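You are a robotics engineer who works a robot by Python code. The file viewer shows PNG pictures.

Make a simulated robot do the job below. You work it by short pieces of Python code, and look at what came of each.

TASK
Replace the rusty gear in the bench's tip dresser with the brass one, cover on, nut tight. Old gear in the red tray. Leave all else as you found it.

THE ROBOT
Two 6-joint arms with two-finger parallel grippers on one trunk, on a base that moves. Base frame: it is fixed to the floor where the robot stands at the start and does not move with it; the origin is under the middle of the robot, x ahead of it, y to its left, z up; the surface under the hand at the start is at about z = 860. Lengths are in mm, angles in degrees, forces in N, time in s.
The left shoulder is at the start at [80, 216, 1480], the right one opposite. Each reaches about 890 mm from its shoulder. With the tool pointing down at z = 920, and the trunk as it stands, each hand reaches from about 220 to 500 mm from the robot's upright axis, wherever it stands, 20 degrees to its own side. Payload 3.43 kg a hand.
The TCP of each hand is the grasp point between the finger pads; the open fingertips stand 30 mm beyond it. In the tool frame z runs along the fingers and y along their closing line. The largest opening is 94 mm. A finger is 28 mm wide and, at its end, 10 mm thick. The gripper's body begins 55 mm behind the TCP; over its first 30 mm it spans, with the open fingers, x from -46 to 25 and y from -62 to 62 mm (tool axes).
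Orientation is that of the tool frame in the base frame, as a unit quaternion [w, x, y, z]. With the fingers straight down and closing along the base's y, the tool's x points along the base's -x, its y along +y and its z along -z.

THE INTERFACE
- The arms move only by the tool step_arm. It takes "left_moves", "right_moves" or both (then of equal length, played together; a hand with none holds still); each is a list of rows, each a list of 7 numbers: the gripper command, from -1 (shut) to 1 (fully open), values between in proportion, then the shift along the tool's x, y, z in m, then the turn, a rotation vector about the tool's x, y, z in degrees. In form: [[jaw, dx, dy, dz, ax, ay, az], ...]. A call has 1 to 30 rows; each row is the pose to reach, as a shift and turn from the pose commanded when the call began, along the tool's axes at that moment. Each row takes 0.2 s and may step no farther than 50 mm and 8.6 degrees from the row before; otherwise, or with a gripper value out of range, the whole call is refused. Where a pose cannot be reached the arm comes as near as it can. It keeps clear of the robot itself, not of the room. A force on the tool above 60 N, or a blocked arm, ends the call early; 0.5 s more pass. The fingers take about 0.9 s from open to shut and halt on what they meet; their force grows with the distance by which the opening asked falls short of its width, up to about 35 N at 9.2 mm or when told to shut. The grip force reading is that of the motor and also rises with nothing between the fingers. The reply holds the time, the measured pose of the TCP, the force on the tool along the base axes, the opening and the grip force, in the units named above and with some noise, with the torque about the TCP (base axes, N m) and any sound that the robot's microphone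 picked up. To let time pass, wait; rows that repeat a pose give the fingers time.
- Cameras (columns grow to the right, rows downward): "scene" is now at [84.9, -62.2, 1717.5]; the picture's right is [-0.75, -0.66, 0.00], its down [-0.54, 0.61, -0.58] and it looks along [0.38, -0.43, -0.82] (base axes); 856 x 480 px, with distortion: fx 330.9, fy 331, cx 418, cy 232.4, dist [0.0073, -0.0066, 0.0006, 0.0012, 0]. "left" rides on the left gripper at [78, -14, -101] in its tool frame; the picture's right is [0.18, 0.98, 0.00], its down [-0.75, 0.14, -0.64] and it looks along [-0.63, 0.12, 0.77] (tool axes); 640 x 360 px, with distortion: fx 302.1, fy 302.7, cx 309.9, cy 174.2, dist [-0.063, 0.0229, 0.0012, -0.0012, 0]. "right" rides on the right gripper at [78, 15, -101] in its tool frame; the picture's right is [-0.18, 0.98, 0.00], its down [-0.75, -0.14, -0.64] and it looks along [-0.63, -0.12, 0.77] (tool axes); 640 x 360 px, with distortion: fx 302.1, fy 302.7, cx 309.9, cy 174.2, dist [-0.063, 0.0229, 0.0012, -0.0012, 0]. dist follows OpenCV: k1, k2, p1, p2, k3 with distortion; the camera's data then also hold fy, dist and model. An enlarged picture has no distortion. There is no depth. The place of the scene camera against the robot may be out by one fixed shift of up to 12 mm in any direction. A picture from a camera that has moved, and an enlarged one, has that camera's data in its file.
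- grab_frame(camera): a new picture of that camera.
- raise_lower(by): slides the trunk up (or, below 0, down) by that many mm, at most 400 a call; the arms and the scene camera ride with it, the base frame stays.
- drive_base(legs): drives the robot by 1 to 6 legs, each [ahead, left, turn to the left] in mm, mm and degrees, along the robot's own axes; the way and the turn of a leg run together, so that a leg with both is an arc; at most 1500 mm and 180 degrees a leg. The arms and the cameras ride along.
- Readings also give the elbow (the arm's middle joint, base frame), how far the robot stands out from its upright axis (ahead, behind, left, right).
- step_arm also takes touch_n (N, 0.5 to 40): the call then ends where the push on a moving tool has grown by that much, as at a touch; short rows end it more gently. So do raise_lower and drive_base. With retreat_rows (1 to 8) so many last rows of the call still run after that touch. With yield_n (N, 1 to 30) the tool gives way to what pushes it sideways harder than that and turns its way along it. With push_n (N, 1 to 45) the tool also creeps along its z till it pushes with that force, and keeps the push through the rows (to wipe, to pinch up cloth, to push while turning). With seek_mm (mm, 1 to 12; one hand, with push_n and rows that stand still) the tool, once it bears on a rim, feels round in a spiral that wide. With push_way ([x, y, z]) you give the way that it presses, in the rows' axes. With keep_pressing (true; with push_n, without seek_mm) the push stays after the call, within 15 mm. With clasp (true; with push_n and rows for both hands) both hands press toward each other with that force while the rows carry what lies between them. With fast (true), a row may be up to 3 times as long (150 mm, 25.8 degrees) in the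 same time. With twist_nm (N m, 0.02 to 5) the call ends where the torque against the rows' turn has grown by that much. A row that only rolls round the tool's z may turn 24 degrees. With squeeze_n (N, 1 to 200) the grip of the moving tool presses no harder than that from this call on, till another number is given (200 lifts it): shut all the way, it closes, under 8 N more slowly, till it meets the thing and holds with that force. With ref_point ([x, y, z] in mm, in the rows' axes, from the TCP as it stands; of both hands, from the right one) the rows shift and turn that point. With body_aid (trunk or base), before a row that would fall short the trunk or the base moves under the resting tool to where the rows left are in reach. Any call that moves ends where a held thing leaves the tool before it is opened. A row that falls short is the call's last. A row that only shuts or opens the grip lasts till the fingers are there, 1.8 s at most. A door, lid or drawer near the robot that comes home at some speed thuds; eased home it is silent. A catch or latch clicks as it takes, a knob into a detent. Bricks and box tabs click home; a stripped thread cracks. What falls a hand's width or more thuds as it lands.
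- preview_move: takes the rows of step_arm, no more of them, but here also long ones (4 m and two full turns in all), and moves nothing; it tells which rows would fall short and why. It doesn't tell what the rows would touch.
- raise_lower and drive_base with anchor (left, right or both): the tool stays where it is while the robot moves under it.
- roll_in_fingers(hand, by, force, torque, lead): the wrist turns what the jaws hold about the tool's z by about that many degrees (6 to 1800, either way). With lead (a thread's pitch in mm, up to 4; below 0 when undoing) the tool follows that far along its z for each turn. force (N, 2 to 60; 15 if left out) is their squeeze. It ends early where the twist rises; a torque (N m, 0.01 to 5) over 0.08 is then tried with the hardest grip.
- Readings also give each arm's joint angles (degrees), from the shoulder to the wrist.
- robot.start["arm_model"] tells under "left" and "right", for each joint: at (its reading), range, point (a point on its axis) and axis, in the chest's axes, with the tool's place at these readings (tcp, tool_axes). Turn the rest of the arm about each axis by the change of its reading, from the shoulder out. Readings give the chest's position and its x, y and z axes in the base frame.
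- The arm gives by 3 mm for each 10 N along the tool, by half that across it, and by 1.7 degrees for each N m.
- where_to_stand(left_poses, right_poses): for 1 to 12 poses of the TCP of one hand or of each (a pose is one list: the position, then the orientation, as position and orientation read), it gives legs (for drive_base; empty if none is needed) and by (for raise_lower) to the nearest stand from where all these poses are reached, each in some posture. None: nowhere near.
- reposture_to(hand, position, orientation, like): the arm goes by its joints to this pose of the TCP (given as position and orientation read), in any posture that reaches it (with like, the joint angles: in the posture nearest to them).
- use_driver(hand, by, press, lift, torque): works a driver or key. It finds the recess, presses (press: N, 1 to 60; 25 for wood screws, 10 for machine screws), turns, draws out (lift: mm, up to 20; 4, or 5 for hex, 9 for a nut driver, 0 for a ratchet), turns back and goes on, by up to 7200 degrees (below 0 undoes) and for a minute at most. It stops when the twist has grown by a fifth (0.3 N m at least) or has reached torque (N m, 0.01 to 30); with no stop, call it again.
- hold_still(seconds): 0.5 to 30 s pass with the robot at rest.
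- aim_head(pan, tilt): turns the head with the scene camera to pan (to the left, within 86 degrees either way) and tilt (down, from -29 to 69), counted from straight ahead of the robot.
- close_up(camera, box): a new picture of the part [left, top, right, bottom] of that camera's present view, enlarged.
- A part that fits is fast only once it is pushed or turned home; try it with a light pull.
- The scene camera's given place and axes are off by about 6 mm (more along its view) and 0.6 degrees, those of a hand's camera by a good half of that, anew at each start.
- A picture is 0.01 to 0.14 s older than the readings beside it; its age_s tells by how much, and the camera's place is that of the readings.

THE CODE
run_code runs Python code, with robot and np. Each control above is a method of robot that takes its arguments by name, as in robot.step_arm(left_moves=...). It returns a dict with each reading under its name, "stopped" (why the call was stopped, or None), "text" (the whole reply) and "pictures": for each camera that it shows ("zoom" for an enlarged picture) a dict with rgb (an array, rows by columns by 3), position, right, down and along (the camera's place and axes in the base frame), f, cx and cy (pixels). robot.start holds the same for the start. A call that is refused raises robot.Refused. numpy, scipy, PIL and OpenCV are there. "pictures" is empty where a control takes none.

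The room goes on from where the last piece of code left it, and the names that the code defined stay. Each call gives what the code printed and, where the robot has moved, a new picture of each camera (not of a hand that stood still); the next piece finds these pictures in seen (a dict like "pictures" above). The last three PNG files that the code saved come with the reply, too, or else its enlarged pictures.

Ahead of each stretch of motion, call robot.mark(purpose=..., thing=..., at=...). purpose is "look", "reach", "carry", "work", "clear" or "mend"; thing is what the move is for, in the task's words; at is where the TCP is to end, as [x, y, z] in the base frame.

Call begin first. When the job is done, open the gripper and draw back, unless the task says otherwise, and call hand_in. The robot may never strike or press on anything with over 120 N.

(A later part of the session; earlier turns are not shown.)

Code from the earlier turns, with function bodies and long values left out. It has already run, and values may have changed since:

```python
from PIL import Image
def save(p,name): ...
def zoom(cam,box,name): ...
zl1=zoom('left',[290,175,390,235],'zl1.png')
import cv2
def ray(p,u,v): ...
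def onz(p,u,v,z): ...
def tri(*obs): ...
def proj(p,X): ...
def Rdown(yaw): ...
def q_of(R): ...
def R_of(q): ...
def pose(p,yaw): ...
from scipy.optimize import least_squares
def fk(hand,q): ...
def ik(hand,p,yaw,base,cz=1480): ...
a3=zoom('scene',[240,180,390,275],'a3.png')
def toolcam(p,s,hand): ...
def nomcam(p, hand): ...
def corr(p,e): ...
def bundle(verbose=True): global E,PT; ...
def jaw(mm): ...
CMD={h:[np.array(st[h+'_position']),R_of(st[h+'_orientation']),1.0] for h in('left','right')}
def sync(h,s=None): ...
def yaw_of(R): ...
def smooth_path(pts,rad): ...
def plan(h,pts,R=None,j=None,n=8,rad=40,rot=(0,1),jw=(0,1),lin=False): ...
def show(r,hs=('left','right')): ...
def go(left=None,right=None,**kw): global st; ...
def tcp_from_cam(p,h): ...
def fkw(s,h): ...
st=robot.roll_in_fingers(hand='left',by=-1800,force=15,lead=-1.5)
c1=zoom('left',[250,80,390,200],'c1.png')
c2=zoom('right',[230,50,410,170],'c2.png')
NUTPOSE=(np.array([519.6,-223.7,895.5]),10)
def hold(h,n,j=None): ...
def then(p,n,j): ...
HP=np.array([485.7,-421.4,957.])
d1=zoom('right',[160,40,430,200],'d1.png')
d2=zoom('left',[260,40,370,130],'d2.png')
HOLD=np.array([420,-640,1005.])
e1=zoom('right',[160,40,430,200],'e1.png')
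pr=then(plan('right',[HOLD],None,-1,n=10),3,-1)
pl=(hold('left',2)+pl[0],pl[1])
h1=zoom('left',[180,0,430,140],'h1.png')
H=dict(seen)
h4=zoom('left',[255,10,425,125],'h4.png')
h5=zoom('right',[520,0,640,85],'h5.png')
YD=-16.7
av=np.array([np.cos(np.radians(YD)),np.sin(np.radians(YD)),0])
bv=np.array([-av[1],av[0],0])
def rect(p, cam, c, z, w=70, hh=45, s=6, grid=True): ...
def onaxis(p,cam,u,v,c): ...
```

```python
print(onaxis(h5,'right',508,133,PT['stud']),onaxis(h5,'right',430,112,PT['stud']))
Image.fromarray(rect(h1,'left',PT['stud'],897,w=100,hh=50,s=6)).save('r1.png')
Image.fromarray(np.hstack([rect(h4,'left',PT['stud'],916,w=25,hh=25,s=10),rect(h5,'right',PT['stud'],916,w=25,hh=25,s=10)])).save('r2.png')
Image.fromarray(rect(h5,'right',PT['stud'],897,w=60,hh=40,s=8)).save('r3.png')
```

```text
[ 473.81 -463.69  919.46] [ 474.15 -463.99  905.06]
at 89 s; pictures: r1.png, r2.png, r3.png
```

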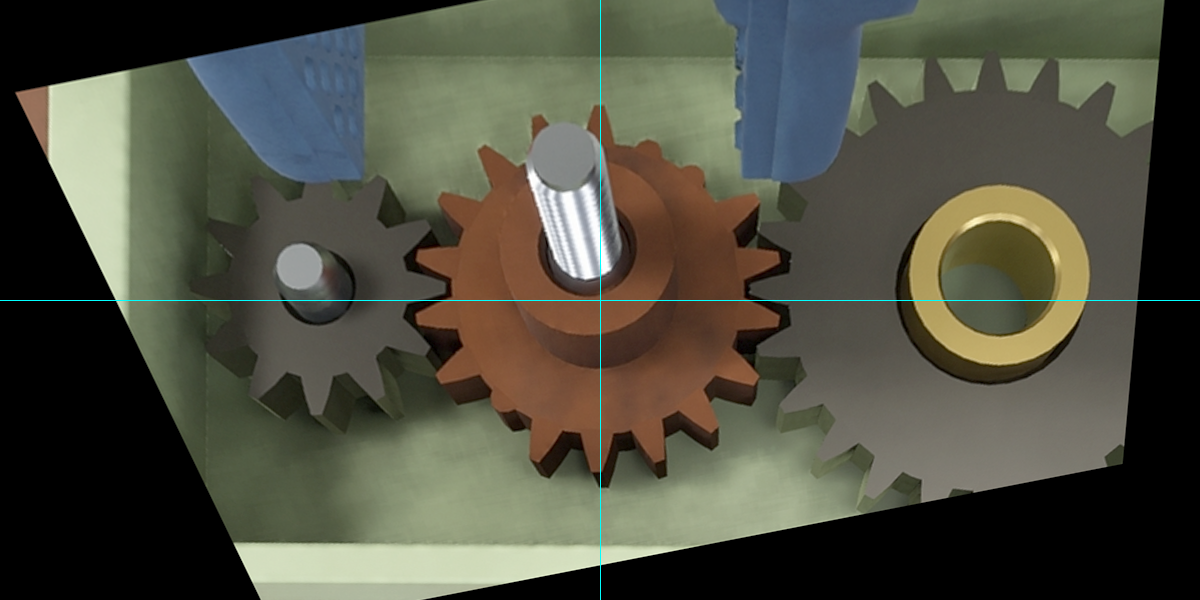

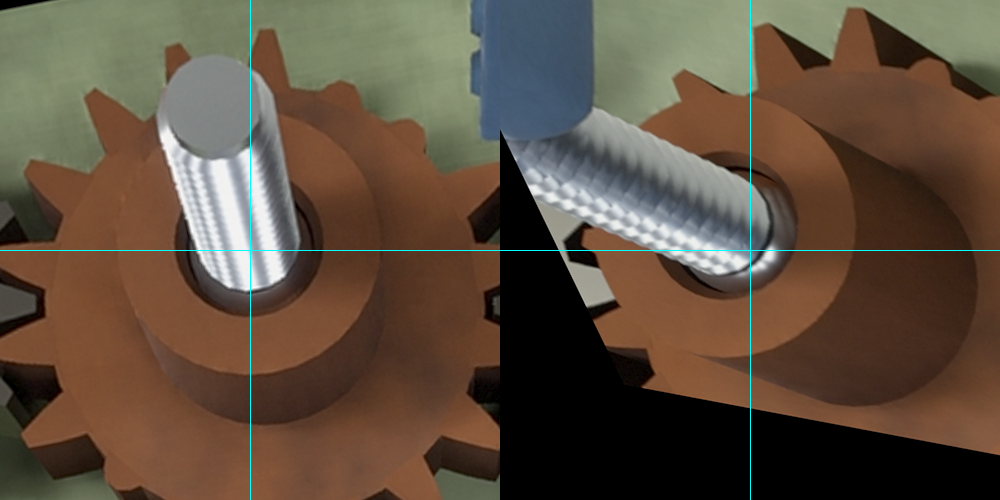

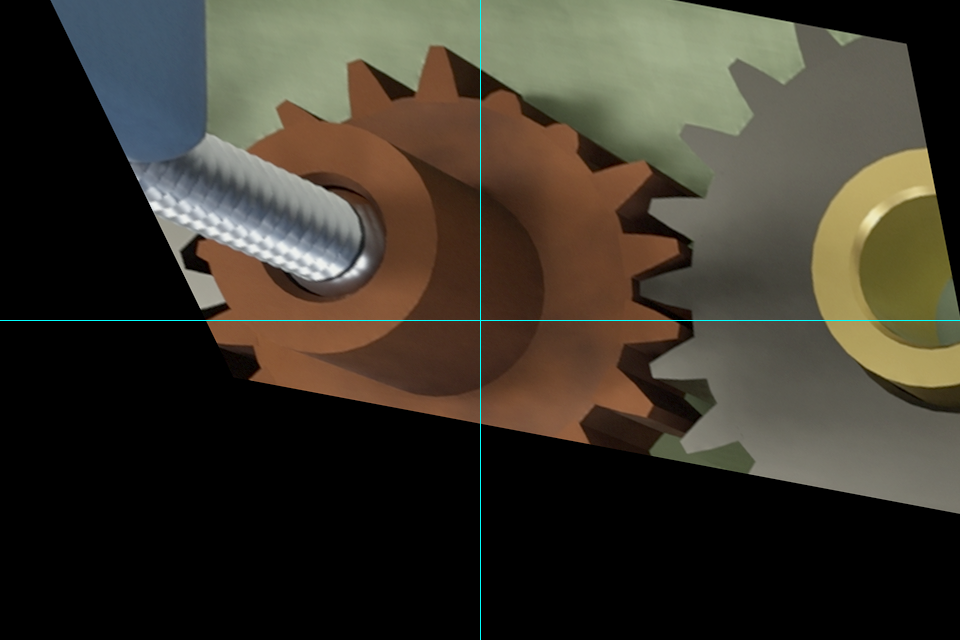

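```python
SX=np.array([473.3,-463.0])
robot.mark(purpose='reach',thing='rusty gear',at=[*SX,936])
go(left=then(then(plan('left',[[*SX,936]],None,jaw(36),n=6),1,jaw(36)),4,-1))
i1=zoom('left',[220,50,420,210],'i1.png'); print(tcp_from_cam(i1,'left')[0],fkw(st,'left')); stI=st
```

```text
left [473.1, -463.8, 935.2] yaw -16.7 tilt [0.15 0.21] F [1.4, 1.2, 1.4] T [0.06, -0.04, -0.03] open 25.1 gf 35.0
  t 92.1 stopped None {'left_mean force': [0.39, 0.57, 1.57], 'right_mean force': [0.07, 0.13, -2.99], "left joints allow a turn about the tool's z of": [220.0, -120.0]}
i1.png 2.20 times; it has an f, cx and cy of its own
[ 473.57 -463.52  935.82] [ 474.04 -463.26  936.19]
at 92 s; pictures: scene, left, i1.png
```

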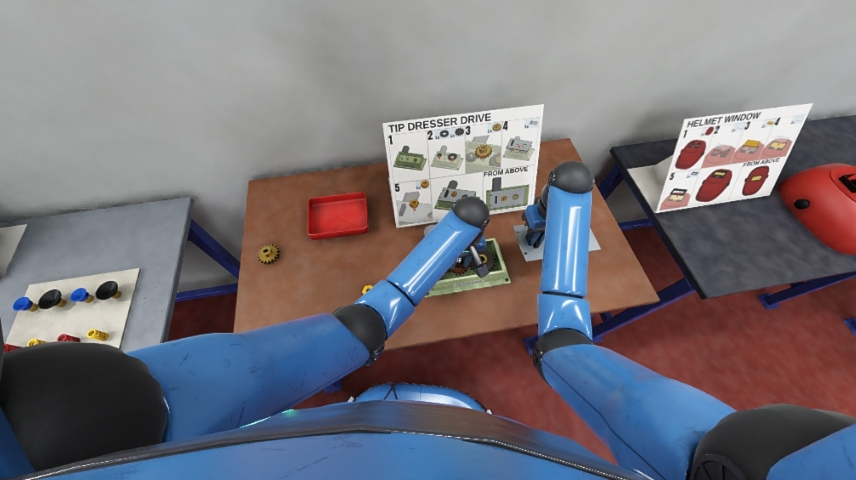

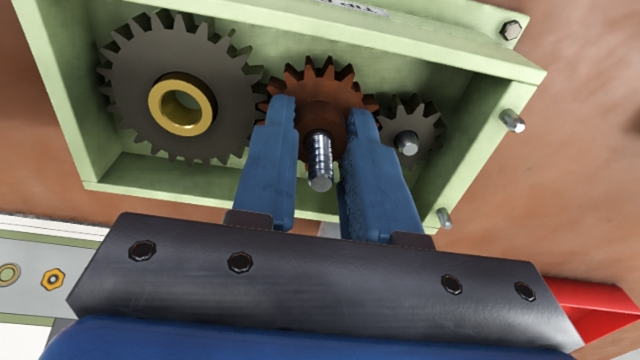

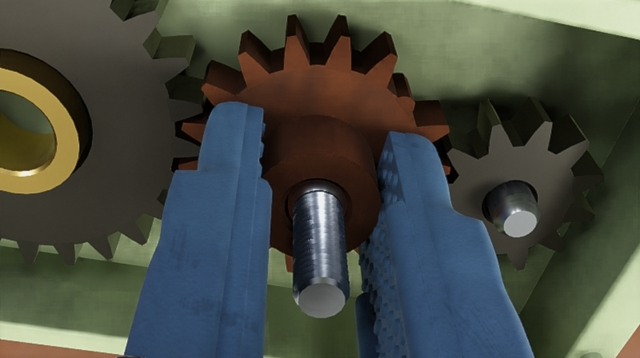

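```python
q=corr(a3,E['scene'])
for z in(885,890): 
    cs=np.array([onz(q,u,v,z) for u,v in[(394,94),(680,60),(695,238),(388,277)]]); print(cs,cs.mean(0))
print(tri((q,695,238),(corr(H['left'],E['left']),474,228)),tri((q,388,277),(corr(H['left'],E['left']),602,263)))
robot.mark(purpose='carry',thing='rusty gear',at=[735,-220,910])
go(left=plan('left',[[*SX,1006]],None,-1,n=12),touch_n=15)
j1=zoom('left',[220,50,420,210],'j1.png'); print(tcp_from_cam(j1,'left')[0],fkw(st,'left')); stJ=st
j2=zoom('right',[520,0,640,85],'j2.png')
```

```text
[[ 867.54 -171.27  885.  ]
 [ 814.64 -334.23  885.  ]
 [ 693.65 -294.5   885.  ]
 [ 746.92 -130.48  885.  ]] [ 780.69 -232.62  885.  ]
[[ 863.41 -171.46  890.  ]
 [ 810.83 -333.43  890.  ]
 [ 690.59 -293.94  890.  ]
 [ 743.53 -130.93  890.  ]] [ 777.09 -232.44  890.  ]
(array([ 704.1, -293.7,  857.8]), [6.4, 6.4]) (array([ 748.1, -130.6,  883.9]), [0.4, 0.4])
left [472.4, -462.6, 1006.2] yaw -16.7 tilt [0.13 0.1 ] F [-0.7, -0.6, -1.8] T [0.0, 0.0, 0.01] open 25.1 gf 35.2
  t 96.1 stopped None {"left joints allow a turn about the tool's z of": [220.0, -120.0]}
j1.png 2.20 times; it has an f, cx and cy of its own
[ 472.35 -462.83 1006.56] [ 473.35 -462.72 1006.34]
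j2.png 3.95 times; it has an f, cx and cy of its own
at 96 s; pictures: scene, left, j1.png, j2.png
```

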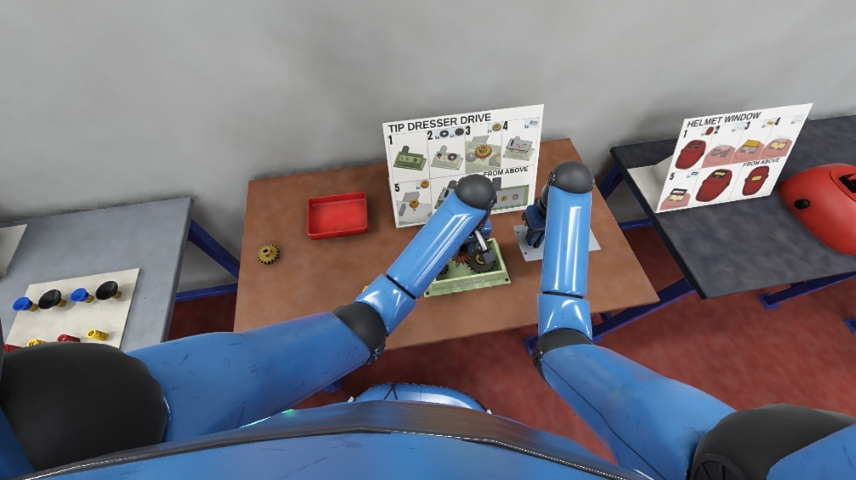

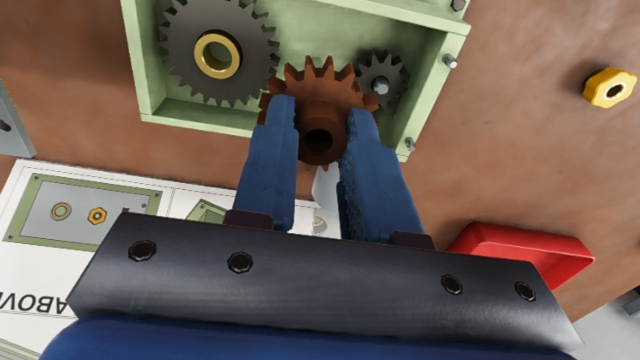

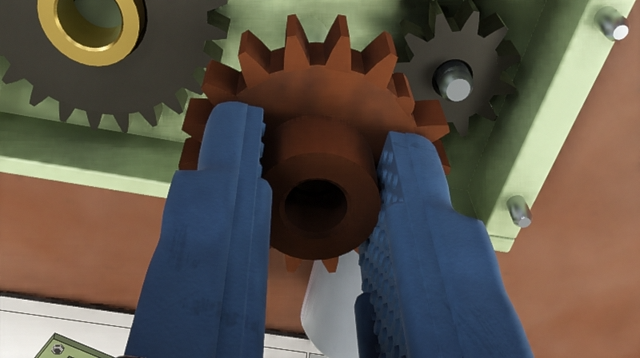

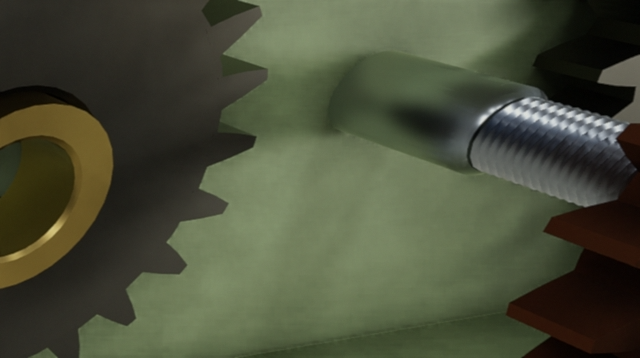

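```python
TR=np.array([770.,-215.])
pl=plan('left',[[590,-290,1006],[*TR,975],[*TR,918]],Rdown(-10),-1,n=16,rad=80)
print(robot.preview_move(left_moves=pl[0])['text'])
go(left=pl)
go(left=plan('left',[[*TR,898]],None,-1,n=8,lin=True),touch_n=3)
print(fkw(st,'left'))
```

```text
every row is in reach
left [770.1, -212.1, 919.0] yaw -10.0 tilt [ 0.21 -0.25] F [0.2, -0.7, -2.3] T [-0.03, -0.01, 0.02] open 25.1 gf 35.1
  t 99.8 stopped None {"left joints allow a turn about the tool's z of": [180.0, -160.0]}
left [768.2, -213.9, 905.7] yaw -10.0 tilt [ 0.22 -0.13] F [-0.1, 0.4, -2.0] T [-0.02, -0.03, 0.02] open 25.1 gf 35.4
  t 101.7 stopped stopped in row 7 (left hand): the force on the tool changed by as much as was asked; the commanded pose now lies on the row's line, as far along as the tool got {"left joints allow a turn about the tool's z of": [180.0, -160.0], 'stopped in row 7 (left hand)': "the force on the tool changed by as much as was asked; the commanded pose now lies on the row's line, as far along as the tool got"}
[ 769.11 -214.46  906.69]
at 102 s; pictures: scene, left
```

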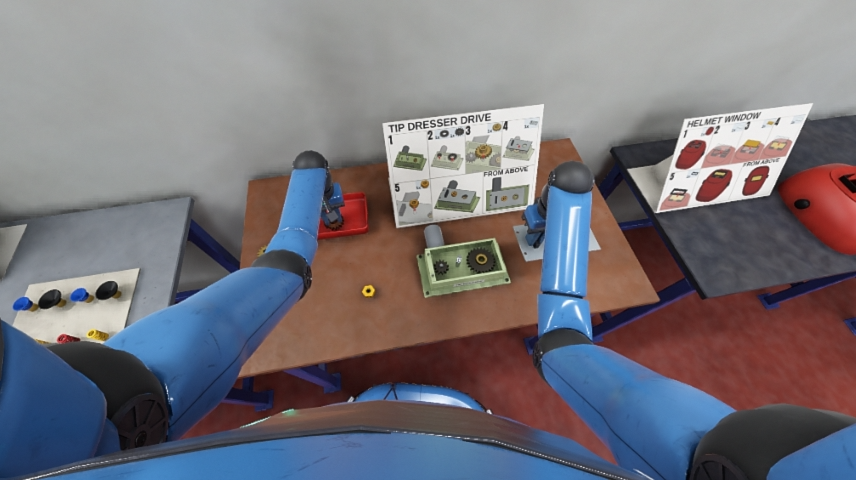

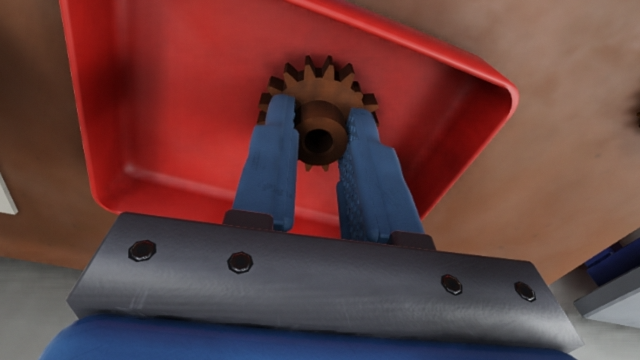

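```python
k1=zoom('scene',[420,235,510,295],'k1.png')
G=onz(corr(zl1,E['left']),325,231,886); print(G,onz(corr(a3,E['scene']),180,354,886))
def phase(p,cam,c,z,r0,r1,N,mask=None,fn=None,q=None):
    q=q or corr(p,E[cam]); th=np.radians(np.arange(0,360,.5)); out=[]
    im=np.asarray(p['rgb']).astype(np.float32); g=fn(im)
    for r in np.linspace(r0,r1,5):
        uv=proj(q,np.c_[c[0]+r*np.cos(th),c[1]+r*np.sin(th),np.full(len(th),z)]).astype(np.float32)
        out.append(cv2.remap(g,uv[None,:,0],uv[None,:,1],cv2.INTER_LINEAR)[0])
    v=np.mean(out,0); m=np.ones(len(th),bool) if mask is None else mask(np.degrees(th))
    c=np.sum((v[m]-v[m].mean())*np.exp(1j*N*th[m])); return np.degrees(np.angle(c))/N
tips=[(303,98),(345,97),(385,108),(418,128),(437,153),(441,181),(431,210),(260,110),(226,132),(205,159),(198,188),(206,216)]
P=np.array([onz(corr(zl1,E['left']),u,v,870) for u,v in tips])[:,:2]
def fitgear(P,N=18):
    s=least_squares(lambda x:np.linalg.norm(P-x[:2],axis=1)-x[2],[*P.mean(0),30]).x
    a=np.arctan2(*(P-s[:2]).T[::-1]); ph=np.angle(np.exp(1j*N*a).sum())/N
    k=np.round((a-ph)/(2*np.pi/N))*2*np.pi/N
    r=least_squares(lambda x:(P-x[:2]-x[2]*np.c_[np.cos(k+x[3]),np.sin(k+x[3])]).ravel(),[*s,ph])
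    return r.x[:3],np.degrees(r.x[3]),np.abs(r.fun).max()
print(fitgear(P))
Image.fromarray(rect(k1,'scene',PT['stud'],902,w=110,hh=50,s=5)).save('r1.png')
```

```text
k1.png 7.98 times; it has an f, cx and cy of its own
[751.61 -15.28 886.  ] [750.07 -14.52 886.  ]
(array([752.64, -15.09,  29.41]), np.float64(2.988064298538738), np.float64(0.3879767696365448))
at 102 s; pictures: k1.png, r1.png
```

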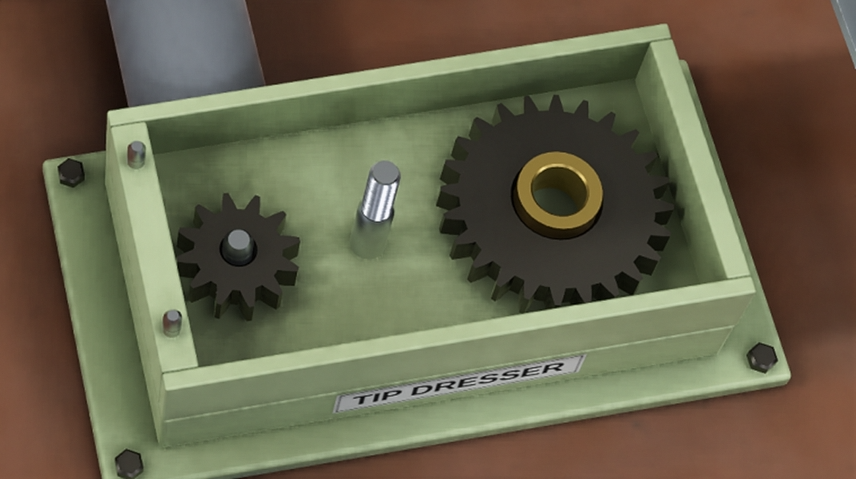

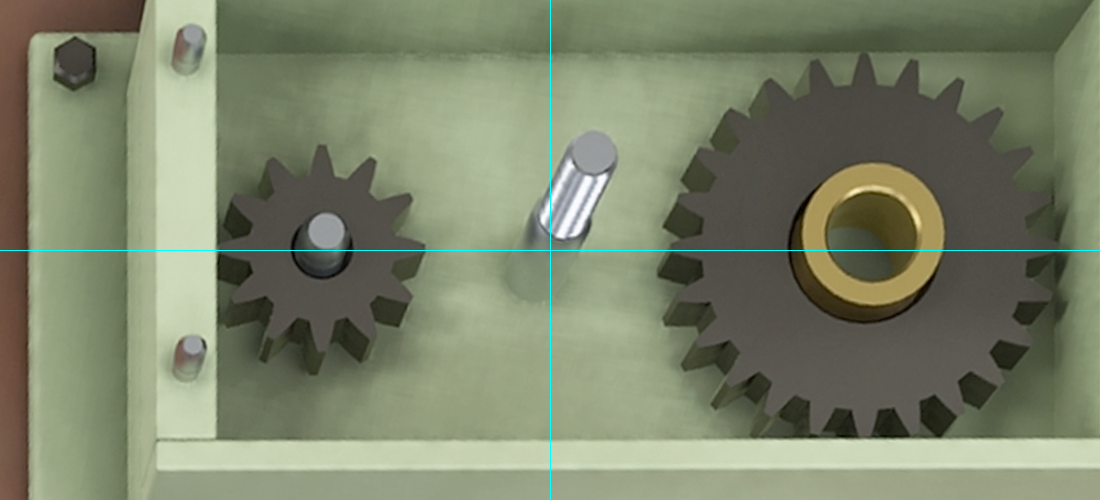

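```python
robot.mark(purpose='clear',thing='rusty gear',at=[769,-215,945])
CMD['left'][0]=np.array([769.5,-214.8,906.3]); CMD['left'][1]=Rdown(-10)
P0=CMD['left'][0]; CMD['left'][2]=jaw(40)
go(left=([[jaw(w),0,0,0,0,0,0] for w in(24,34,40)],list(CMD['left'])))
robot.mark(purpose='reach',thing='brass gear',at=[752,-15,904])
go(left=plan('left',[[P0[0],P0[1],958],[752,-15.2,958],[752,-15.2,932]],Rdown(-17),jaw(40),n=13,rad=30,rot=(.15,.9)))
l1=zoom('left',[230,30,410,160],'l1.png'); print(tcp_from_cam(l1,'left')[0],fkw(st,'left'))
```

```text
left [768.7, -213.7, 905.6] yaw -10.0 tilt [ 0.23 -0.02] F [0.3, 0.1, 0.7] T [-0.02, 0.04, 0.01] open 39.9 gf 0.1
  t 102.9 stopped None {'left_mean force': [-0.19, -0.02, -0.32], 'right_mean force': [-0.2, 0.11, -3.11], "left joints allow a turn about the tool's z of": [180.0, -160.0]}
left [753.1, -14.4, 932.4] yaw -16.6 tilt [ 0.08 -0.24] F [-0.2, -1.0, -0.5] T [-0.01, 0.01, -0.03] open 39.9 gf 0.0
  t 105.9 stopped None {"left joints allow a turn about the tool's z of": [150.0, -180.0]}
l1.png 2.70 times; it has an f, cx and cy of its own
[751.74 -14.58 931.87] [751.04 -15.2  931.93]
at 106 s; pictures: scene, left, l1.png
```

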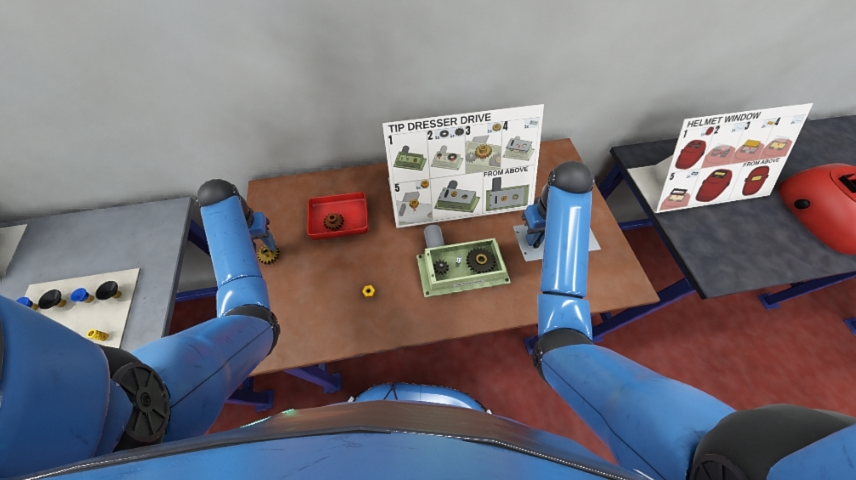

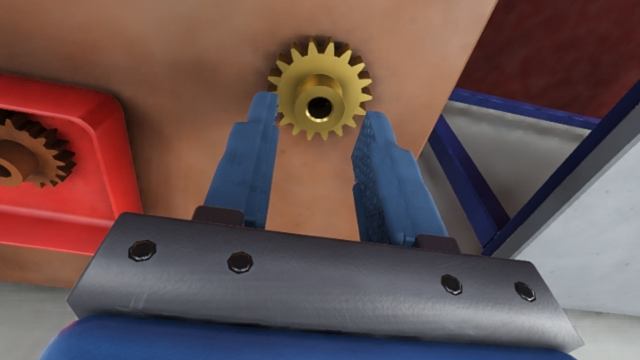

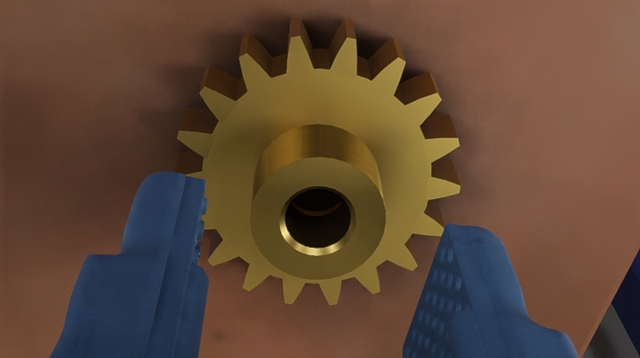

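```python
tips=[(297,36),(351,38),(401,59),(439,96),(459,141),(459,189),(441,233),(414,267),(376,292),(333,304),(289,304),(247,288),(209,263),(178,135),(202,91),(243,56)]
q=corr(l1,E['left'])
for z in(868,870,872): print(z,fitgear(np.array([onz(q,u,v,z) for u,v in tips])[:,:2]), onz(q,318,220,z+16))
print(tri((q,318,220),(corr(zl1,E['left']),325,231)))
qt=corr(nomcam(j1,'left'),E['left'])
oldtips=[(294,35),(343,36),(392,54),(247,57)]
for z in (32,33,34):
    print(z,onz(qt,316,206,z-16),[onz(qt,u,v,z)[:2] for u,v in oldtips])
```

```text
868 (array([751.5 , -13.45,  29.74]), np.float64(2.9698251603103976), np.float64(0.4969447445542521)) [751.   -13.24 884.  ]
870 (array([750.54, -13.4 ,  29.36]), np.float64(2.9698251619005966), np.float64(0.49064547026872063)) [749.95 -13.18 886.  ]
872 (array([749.58, -13.35,  28.98]), np.float64(2.9698251618883247), np.float64(0.48434619380793364)) [748.89 -13.13 888.  ]
(array([751.3, -14.2, 885.2]), [1.3, 1.3])
32 [ 2.2   0.03 16.  ] [array([28.81, -9.52]), array([30.38, -0.38]), array([28.79,  9.68]), array([ 22.92, -17.64])]
33 [ 1.54  0.19 17.  ] [array([28.45, -9.45]), array([30.03, -0.25]), array([28.43,  9.89]), array([ 22.52, -17.64])]
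34 [ 0.89  0.35 18.  ] [array([28.09, -9.39]), array([29.68, -0.11]), array([28.07, 10.11]), array([ 22.11, -17.64])]
at 106 s; pictures: none, as the robot has not moved
```

```python
go(left=then(then(plan('left',[[751.5,-13.7,902.5]],None,jaw(36),n=4),1,jaw(36)),4,-1))
m1=zoom('left',[220,50,420,210],'m1.png'); print(tcp_from_cam(m1,'left')[0],fkw(st,'left'))
```

```text
left [751.1, -12.1, 902.9] yaw -16.7 tilt [ 0.1  -0.13] F [-0.1, -0.9, 0.4] T [0.05, -0.01, 0.01] open 25.6 gf 34.6
  t 108.2 stopped None {'left_mean force': [0.22, -0.05, 0.25], 'right_mean force': [0.22, -0.19, -2.87], "left joints allow a turn about the tool's z of": [150.0, -180.0]}
m1.png 2.20 times; it has an f, cx and cy of its own
[750.98 -13.19 903.13] [750.68 -13.09 903.18]
at 108 s; pictures: scene, left, m1.png
```

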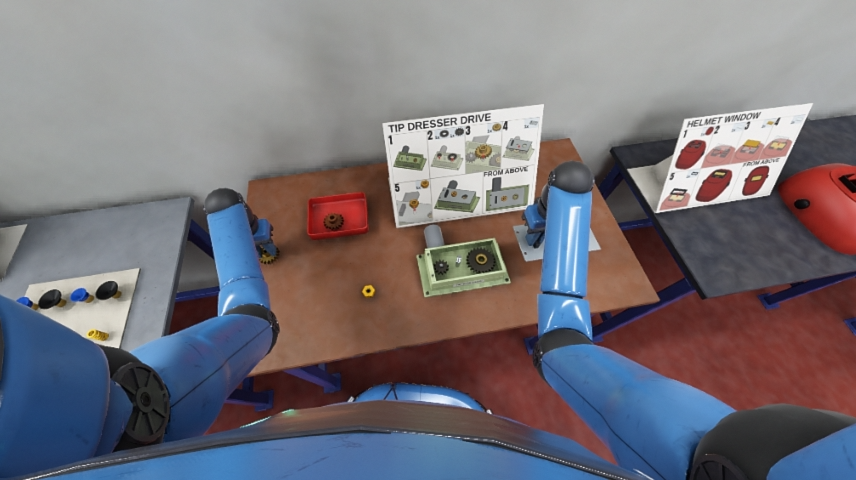

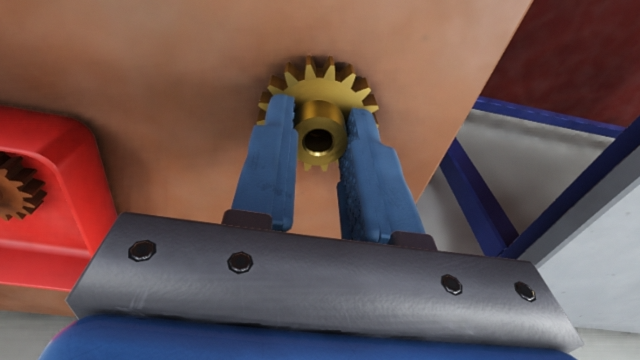

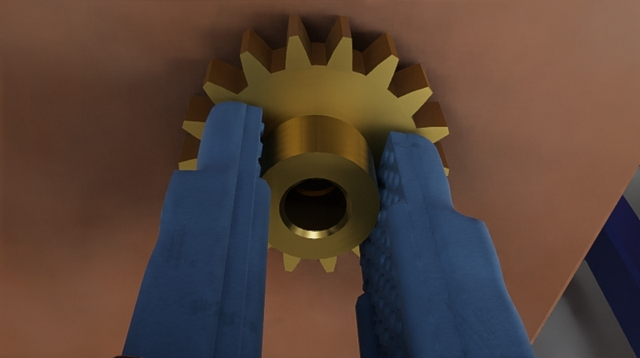

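```python
robot.mark(purpose='carry',thing='brass gear',at=[*SX,936])
CMD['left'][0]=np.array([751.0,-13.2,902.9]); CMD['left'][1]=Rdown(-16.8)
pl=plan('left',[[751,-13.2,965],[560,-300,1018],[*SX,1018],[*SX,1000]],Rdown(-16.7),-1,n=20,rad=50)
print(robot.preview_move(left_moves=pl[0])['text'])
go(left=pl)
n1=zoom('left',[220,50,420,210],'n1.png'); print(tcp_from_cam(n1,'left')[0],fkw(st,'left'))
n2=zoom('right',[520,0,640,85],'n2.png')
```

```text
every row is in reach
left [473.0, -463.6, 998.9] yaw -16.6 tilt [ 0.08 -0.24] F [-0.2, 0.5, -2.6] T [0.01, -0.01, -0.04] open 25.6 gf 34.8
  t 112.6 stopped None {"left joints allow a turn about the tool's z of": [220.0, -120.0]}
n1.png 2.20 times; it has an f, cx and cy of its own
[ 473.07 -463.33 1000.03] [ 473.08 -464.28  999.31]
n2.png 3.95 times; it has an f, cx and cy of its own
at 113 s; pictures: scene, left, n1.png, n2.png
```

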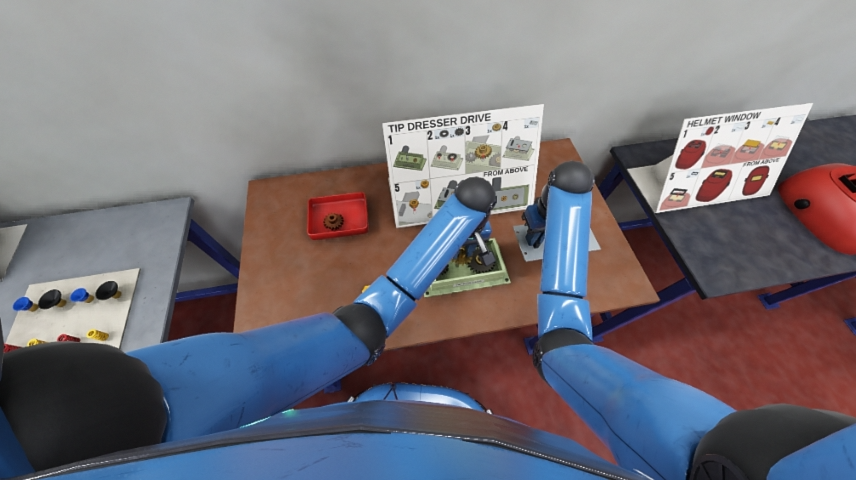

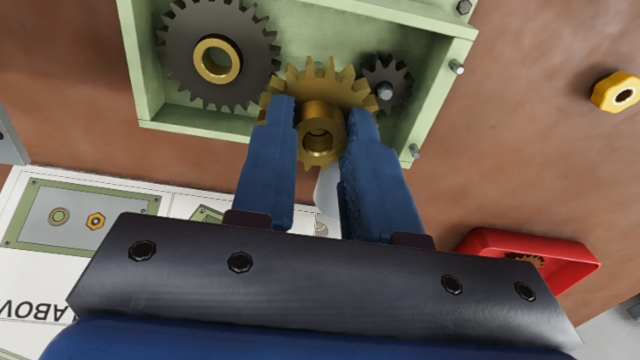

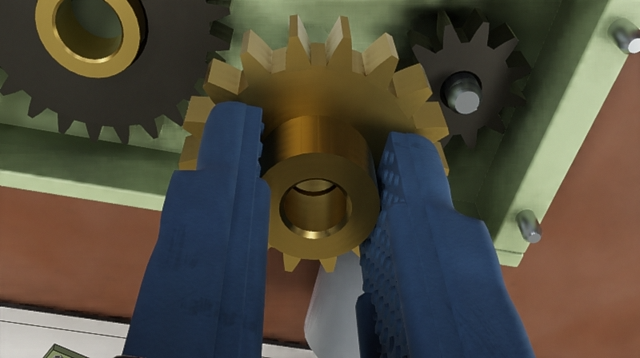

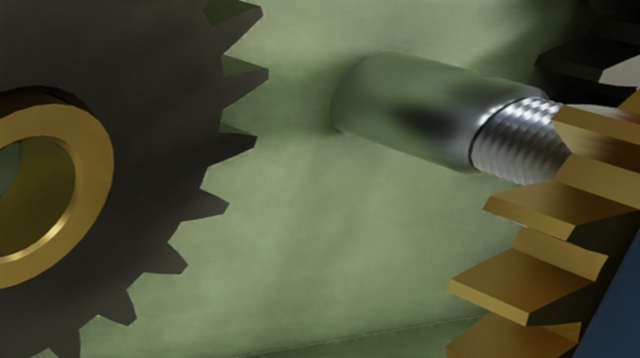

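```python
GX=SX+[0.3,0.3]
go(left=plan('left',[[*GX,994],[*GX,933]],None,-1,n=18,rad=2,lin=True),touch_n=7)
o1=zoom('left',[220,50,420,210],'o1.png'); print(tcp_from_cam(o1,'left')[0],fkw(st,'left'))
o2=zoom('right',[520,0,640,85],'o2.png')
```

```text
left [472.8, -463.1, 938.0] yaw -16.6 tilt [ 0.21 -0.15] F [1.7, -0.3, -1.1] T [0.02, -0.03, 0.01] open 25.6 gf 35.2
  t 116.9 stopped stopped in row 18 (left hand): the force on the tool changed by as much as was asked; the commanded pose now lies on the row's line, as far along as the tool got {"left joints allow a turn about the tool's z of": [220.0, -120.0], 'stopped in row 18 (left hand)': "the force on the tool changed by as much as was asked; the commanded pose now lies on the row's line, as far along as the tool got"}
o1.png 2.20 times; it has an f, cx and cy of its own
[ 473.1  -463.02  937.  ] [ 473.15 -463.28  937.21]
o2.png 3.95 times; it has an f, cx and cy of its own
at 117 s; pictures: scene, left, o1.png, o2.png
```

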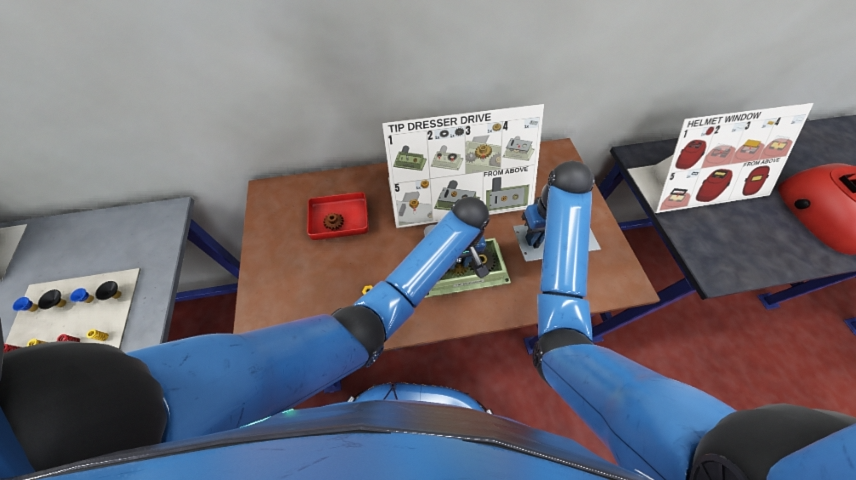

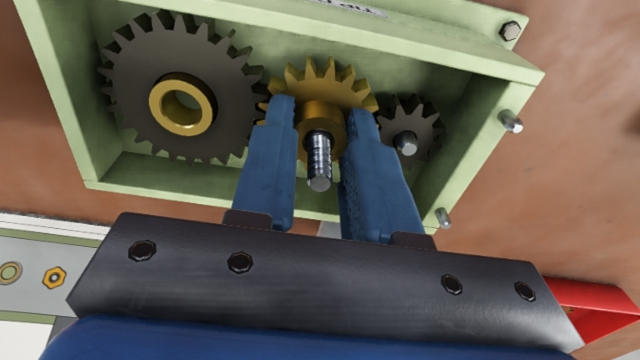

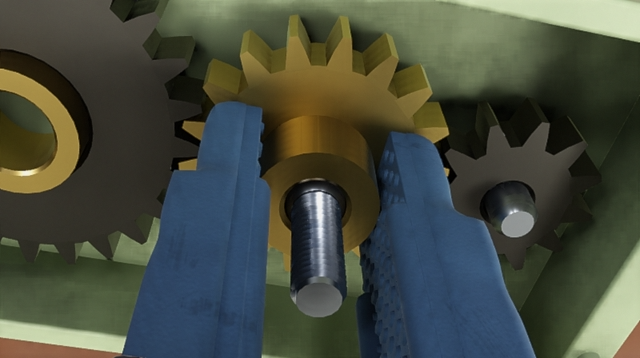

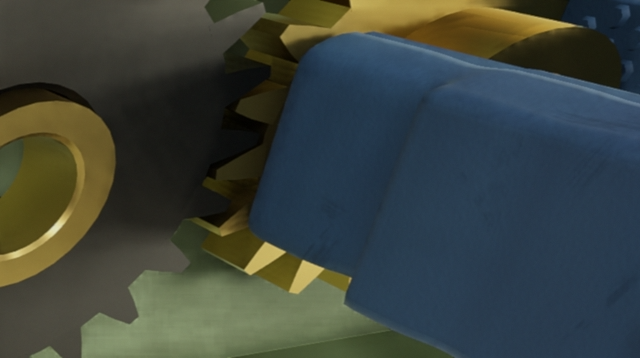

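```python
qt=corr(nomcam(c1,'left'),E['left']); print('nut in tool',[onz(qt,314,195,z) for z in(15,16,17)])
print('nut on bench',onz(corr(d2,E['left']),324,186,879.5),tcp_from_cam(d2,'left')[0])
robot.mark(purpose='clear',thing='brass gear',at=[*SX,995])
CMD['left']=[np.array([473.2,-463.1,937.2]),Rdown(-16.7),jaw(40)]
go(left=([[jaw(w),0,0,0,0,0,0] for w in(24,34,40)],list(CMD['left'])))
robot.mark(purpose='reach',thing='nut',at=NUTPOSE[0].tolist())
go(left=plan('left',[[473.2,-463.1,1003],[*NUTPOSE[0][:2],995],[*NUTPOSE[0][:2],925]],Rdown(10),jaw(46),n=15,rad=25,rot=(.2,.9)))
p1=zoom('scene',[420,235,510,295],'p1.png')
p2=zoom('right',[520,0,640,85],'p2.png')
p3=zoom('left',[260,60,370,150],'p3.png'); print(tcp_from_cam(p3,'left')[0],fkw(st,'left'))
```

```text
nut in tool [array([ 0.88,  0.09, 15.  ]), array([ 0.2 ,  0.25, 16.  ]), array([-0.47,  0.41, 17.  ])]
nut on bench [ 519.6  -225.12  879.5 ] [ 518.75 -225.7   960.7 ]
left [472.5, -462.9, 938.1] yaw -16.7 tilt [ 0.1  -0.13] F [0.0, 0.2, -0.6] T [0.03, 0.01, -0.01] open 40.4 gf 0.0
  t 118.2 stopped None {'left_mean force': [0.05, 0.03, -0.36], 'right_mean force': [-0.14, 0.15, -3.04], "left joints allow a turn about the tool's z of": [220.0, -120.0]}
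left [519.6, -223.0, 925.4] yaw 9.9 tilt [ 0.12 -0.1 ] F [0.3, -0.7, 0.1] T [-0.01, -0.01, -0.01] open 46.4 gf 0.0
  t 121.7 stopped None {"left joints allow a turn about the tool's z of": [220.0, -120.0]}
p1.png 7.98 times; it has an f, cx and cy of its own
p2.png 3.95 times; it has an f, cx and cy of its own
p3.png 3.92 times; it has an f, cx and cy of its own
[ 519.63 -224.02  924.47] [ 518.38 -222.76  923.99]
at 122 s; pictures: scene, left, p1.png, p2.png, p3.png
```

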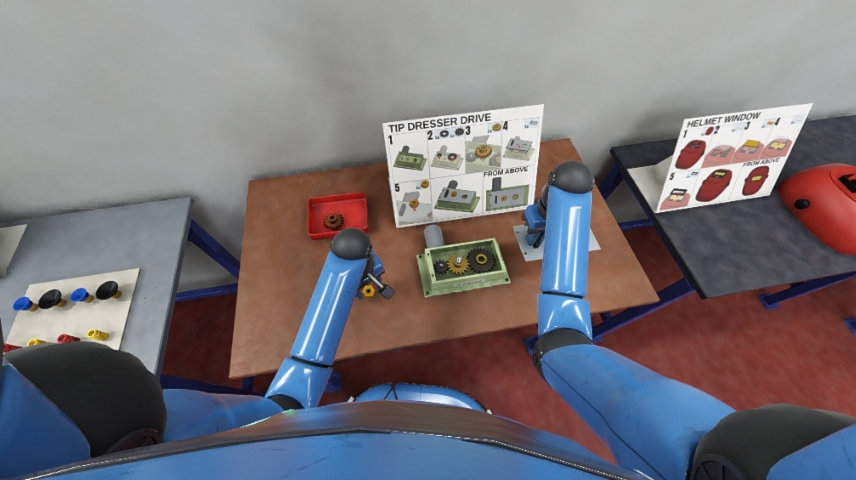

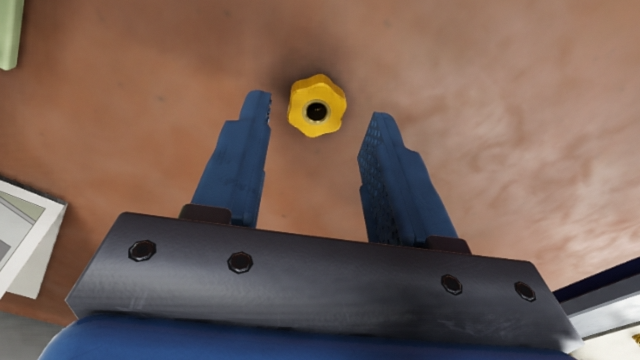

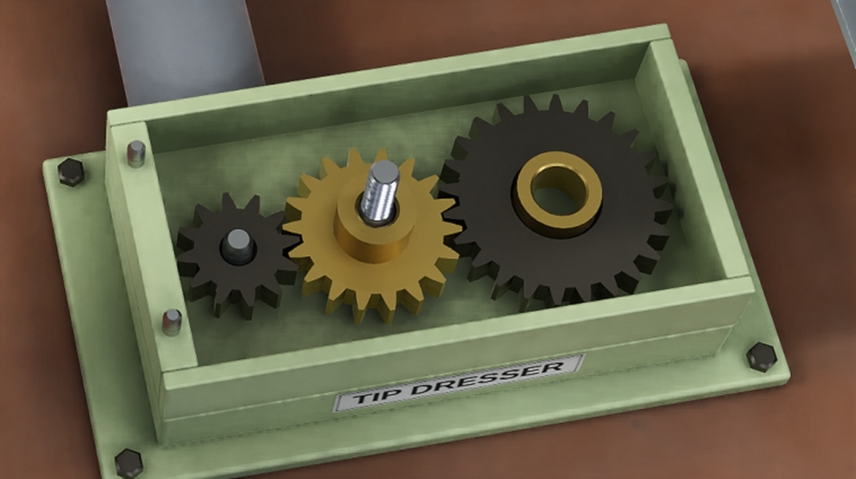

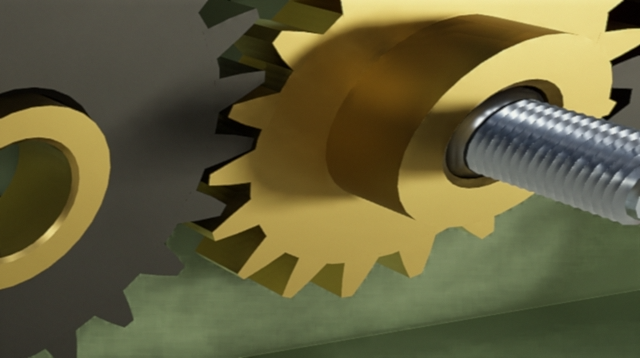

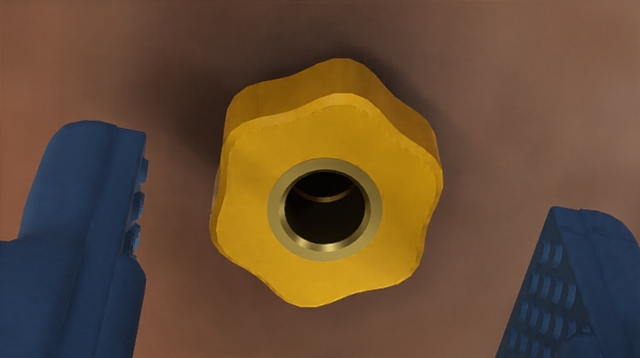

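```python
N=onz(corr(p3,E['left']),325,209,879.3); print(N)
robot.mark(purpose='carry',thing='cover',at=HP.tolist())
CP=np.array([486.6,-421.1])
pl=then(then(plan('left',[[N[0],N[1],895.5]],None,jaw(42),n=6),1,jaw(42)),5,-1)
pr=plan('right',[[*CP,1005],[*CP,991]],None,-1,n=12,rad=12)
go(left=pl,right=pr)
q1=zoom('right',[160,40,430,200],'q1.png'); print(tcp_from_cam(q1,'right')[0],fkw(st,'right'),'grip was',tcp_from_cam(d1,'right')[0],tcp_from_cam(e1,'right')[0])
q2=zoom('left',[250,80,390,200],'q2.png'); print(tcp_from_cam(q2,'left')[0],fkw(st,'left'))
```

```text
[ 519.37 -224.47  879.3 ]
left [519.5, -223.4, 894.9] yaw 9.9 tilt [0.1  0.12] F [0.2, 0.2, 0.0] T [0.0, -0.02, -0.03] open 30.8 gf 35.1
right [486.3, -418.5, 991.7] yaw -16.4 tilt [-0.23  0.03] F [-0.7, 0.7, -3.3] T [0.18, -0.06, 0.01] open 11.5 gf 35.2
  t 124.5 stopped None {"left joints allow a turn about the tool's z of": [220.0, -120.0], "right joints allow a turn about the tool's z of": [160.0, -180.0]}
q1.png 2.19 times; it has an f, cx and cy of its own
[ 486.35 -419.09  991.32] [ 484.3  -418.36  991.04] grip was [ 487.46 -419.86  957.56] [ 487.2  -421.97  998.09]
q2.png 2.96 times; it has an f, cx and cy of its own
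[ 521.01 -224.73  893.69] [ 519.36 -223.77  894.43]
at 124 s; pictures: scene, right, left, q1.png, q2.png
```

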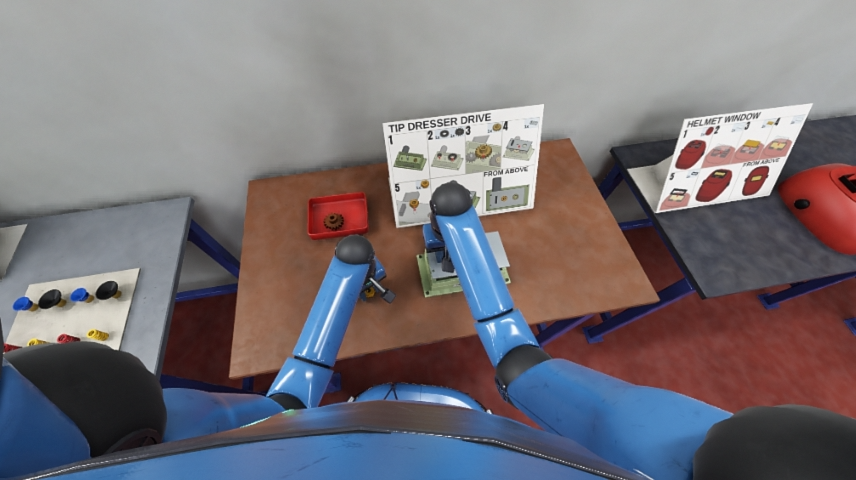

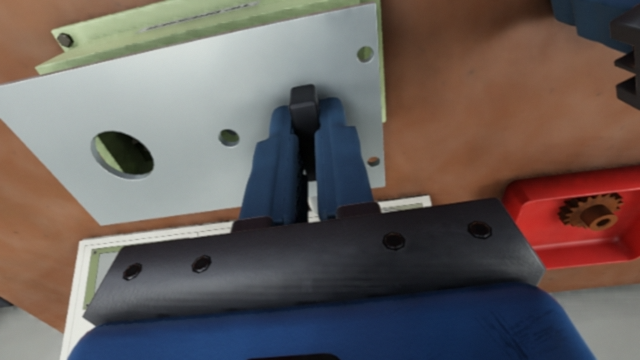

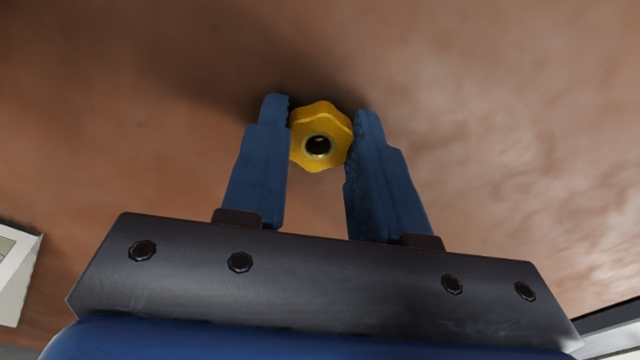

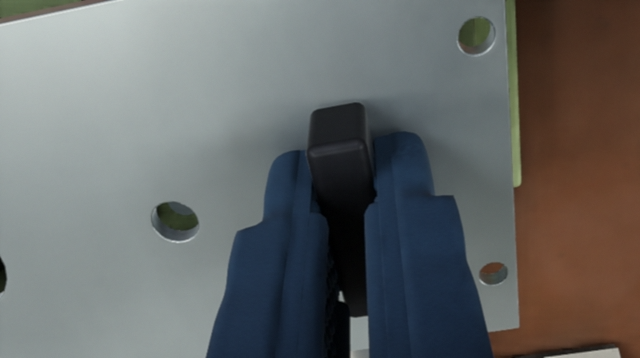

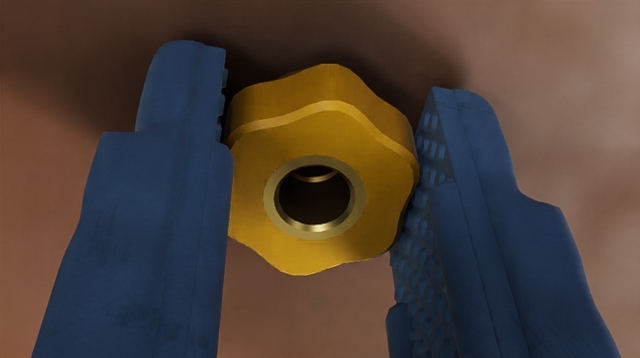

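```python
q3=zoom('right',[160,40,430,200],'q3.png'); print(tcp_from_cam(q3,'right')[0])
for nm,p,uv,tz in(('c2',c2,(525,214),990),('d1',d1,(546,231),957.7),('e1',e1,(522,174),998.7),('q1',q1,(521,185),991.2)):
    R=tcp_from_cam(p,'right')[1]
    X=onz(corr(nomcam(p,'right'),E['right']),*uv,tz-866); print(nm,X,R.apply(X))
def crop(p,b,s=5): return cv2.resize(np.asarray(p['rgb']).astype(np.uint8)[b[1]:b[3],b[0]:b[2]],None,fx=s,fy=s,interpolation=cv2.INTER_CUBIC)
Image.fromarray(np.hstack([crop(c2,[500,190,550,240]),crop(d1,[520,205,570,255]),crop(e1,[495,150,545,200]),crop(q1,[495,160,545,210]),crop(q3,[495,160,545,210])])).save('r1.png')
```

```text
q3.png 2.19 times; it has an f, cx and cy of its own
[ 486.35 -419.09  991.32]
c2 [-61.68  56.77 124.  ] [  75.08   35.4  -124.55]
d1 [-61.46  55.81  91.7 ] [ 74.4   35.76 -92.12]
e1 [-61.84  55.51 132.7 ] [  74.87   35.5  -132.85]
q1 [-62.13  53.66 125.2 ] [  74.39   33.87 -125.43]
at 124 s; pictures: q3.png, r1.png
```

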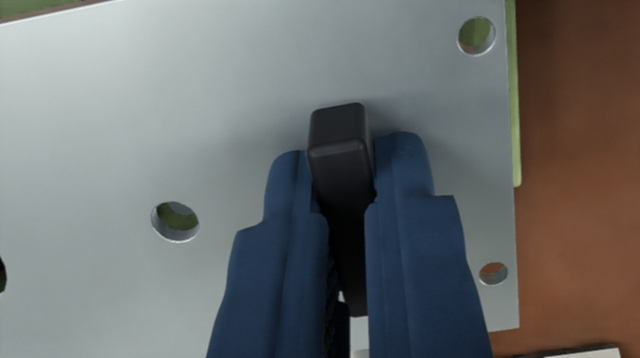

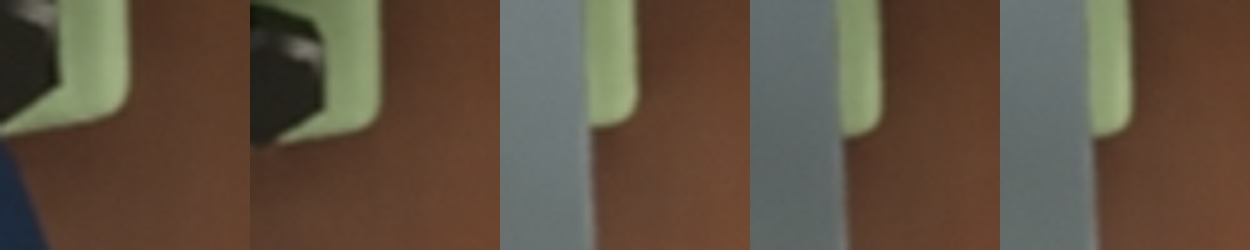

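```python
CP2=CP+[0.3,-1.3]
go(right=plan('right',[[*CP2,988],[*CP2,971]],Rdown(-16.9),-1,n=7,rad=1,lin=True),touch_n=5)
q4=zoom('right',[160,40,430,200],'q4.png'); print(tcp_from_cam(q4,'right')[0],fkw(st,'right'))
```

```text
right [485.8, -421.2, 972.2] yaw -16.4 tilt [-0.21  0.15] F [-0.6, 2.8, -1.8] T [0.2, -0.07, 0.0] open 11.5 gf 35.2
  t 126.3 stopped None {"right joints allow a turn about the tool's z of": [160.0, -180.0]}
q4.png 2.19 times; it has an f, cx and cy of its own
[ 486.14 -421.81  972.83] [ 485.24 -421.5   973.07]
at 126 s; pictures: scene, right, q4.png
```

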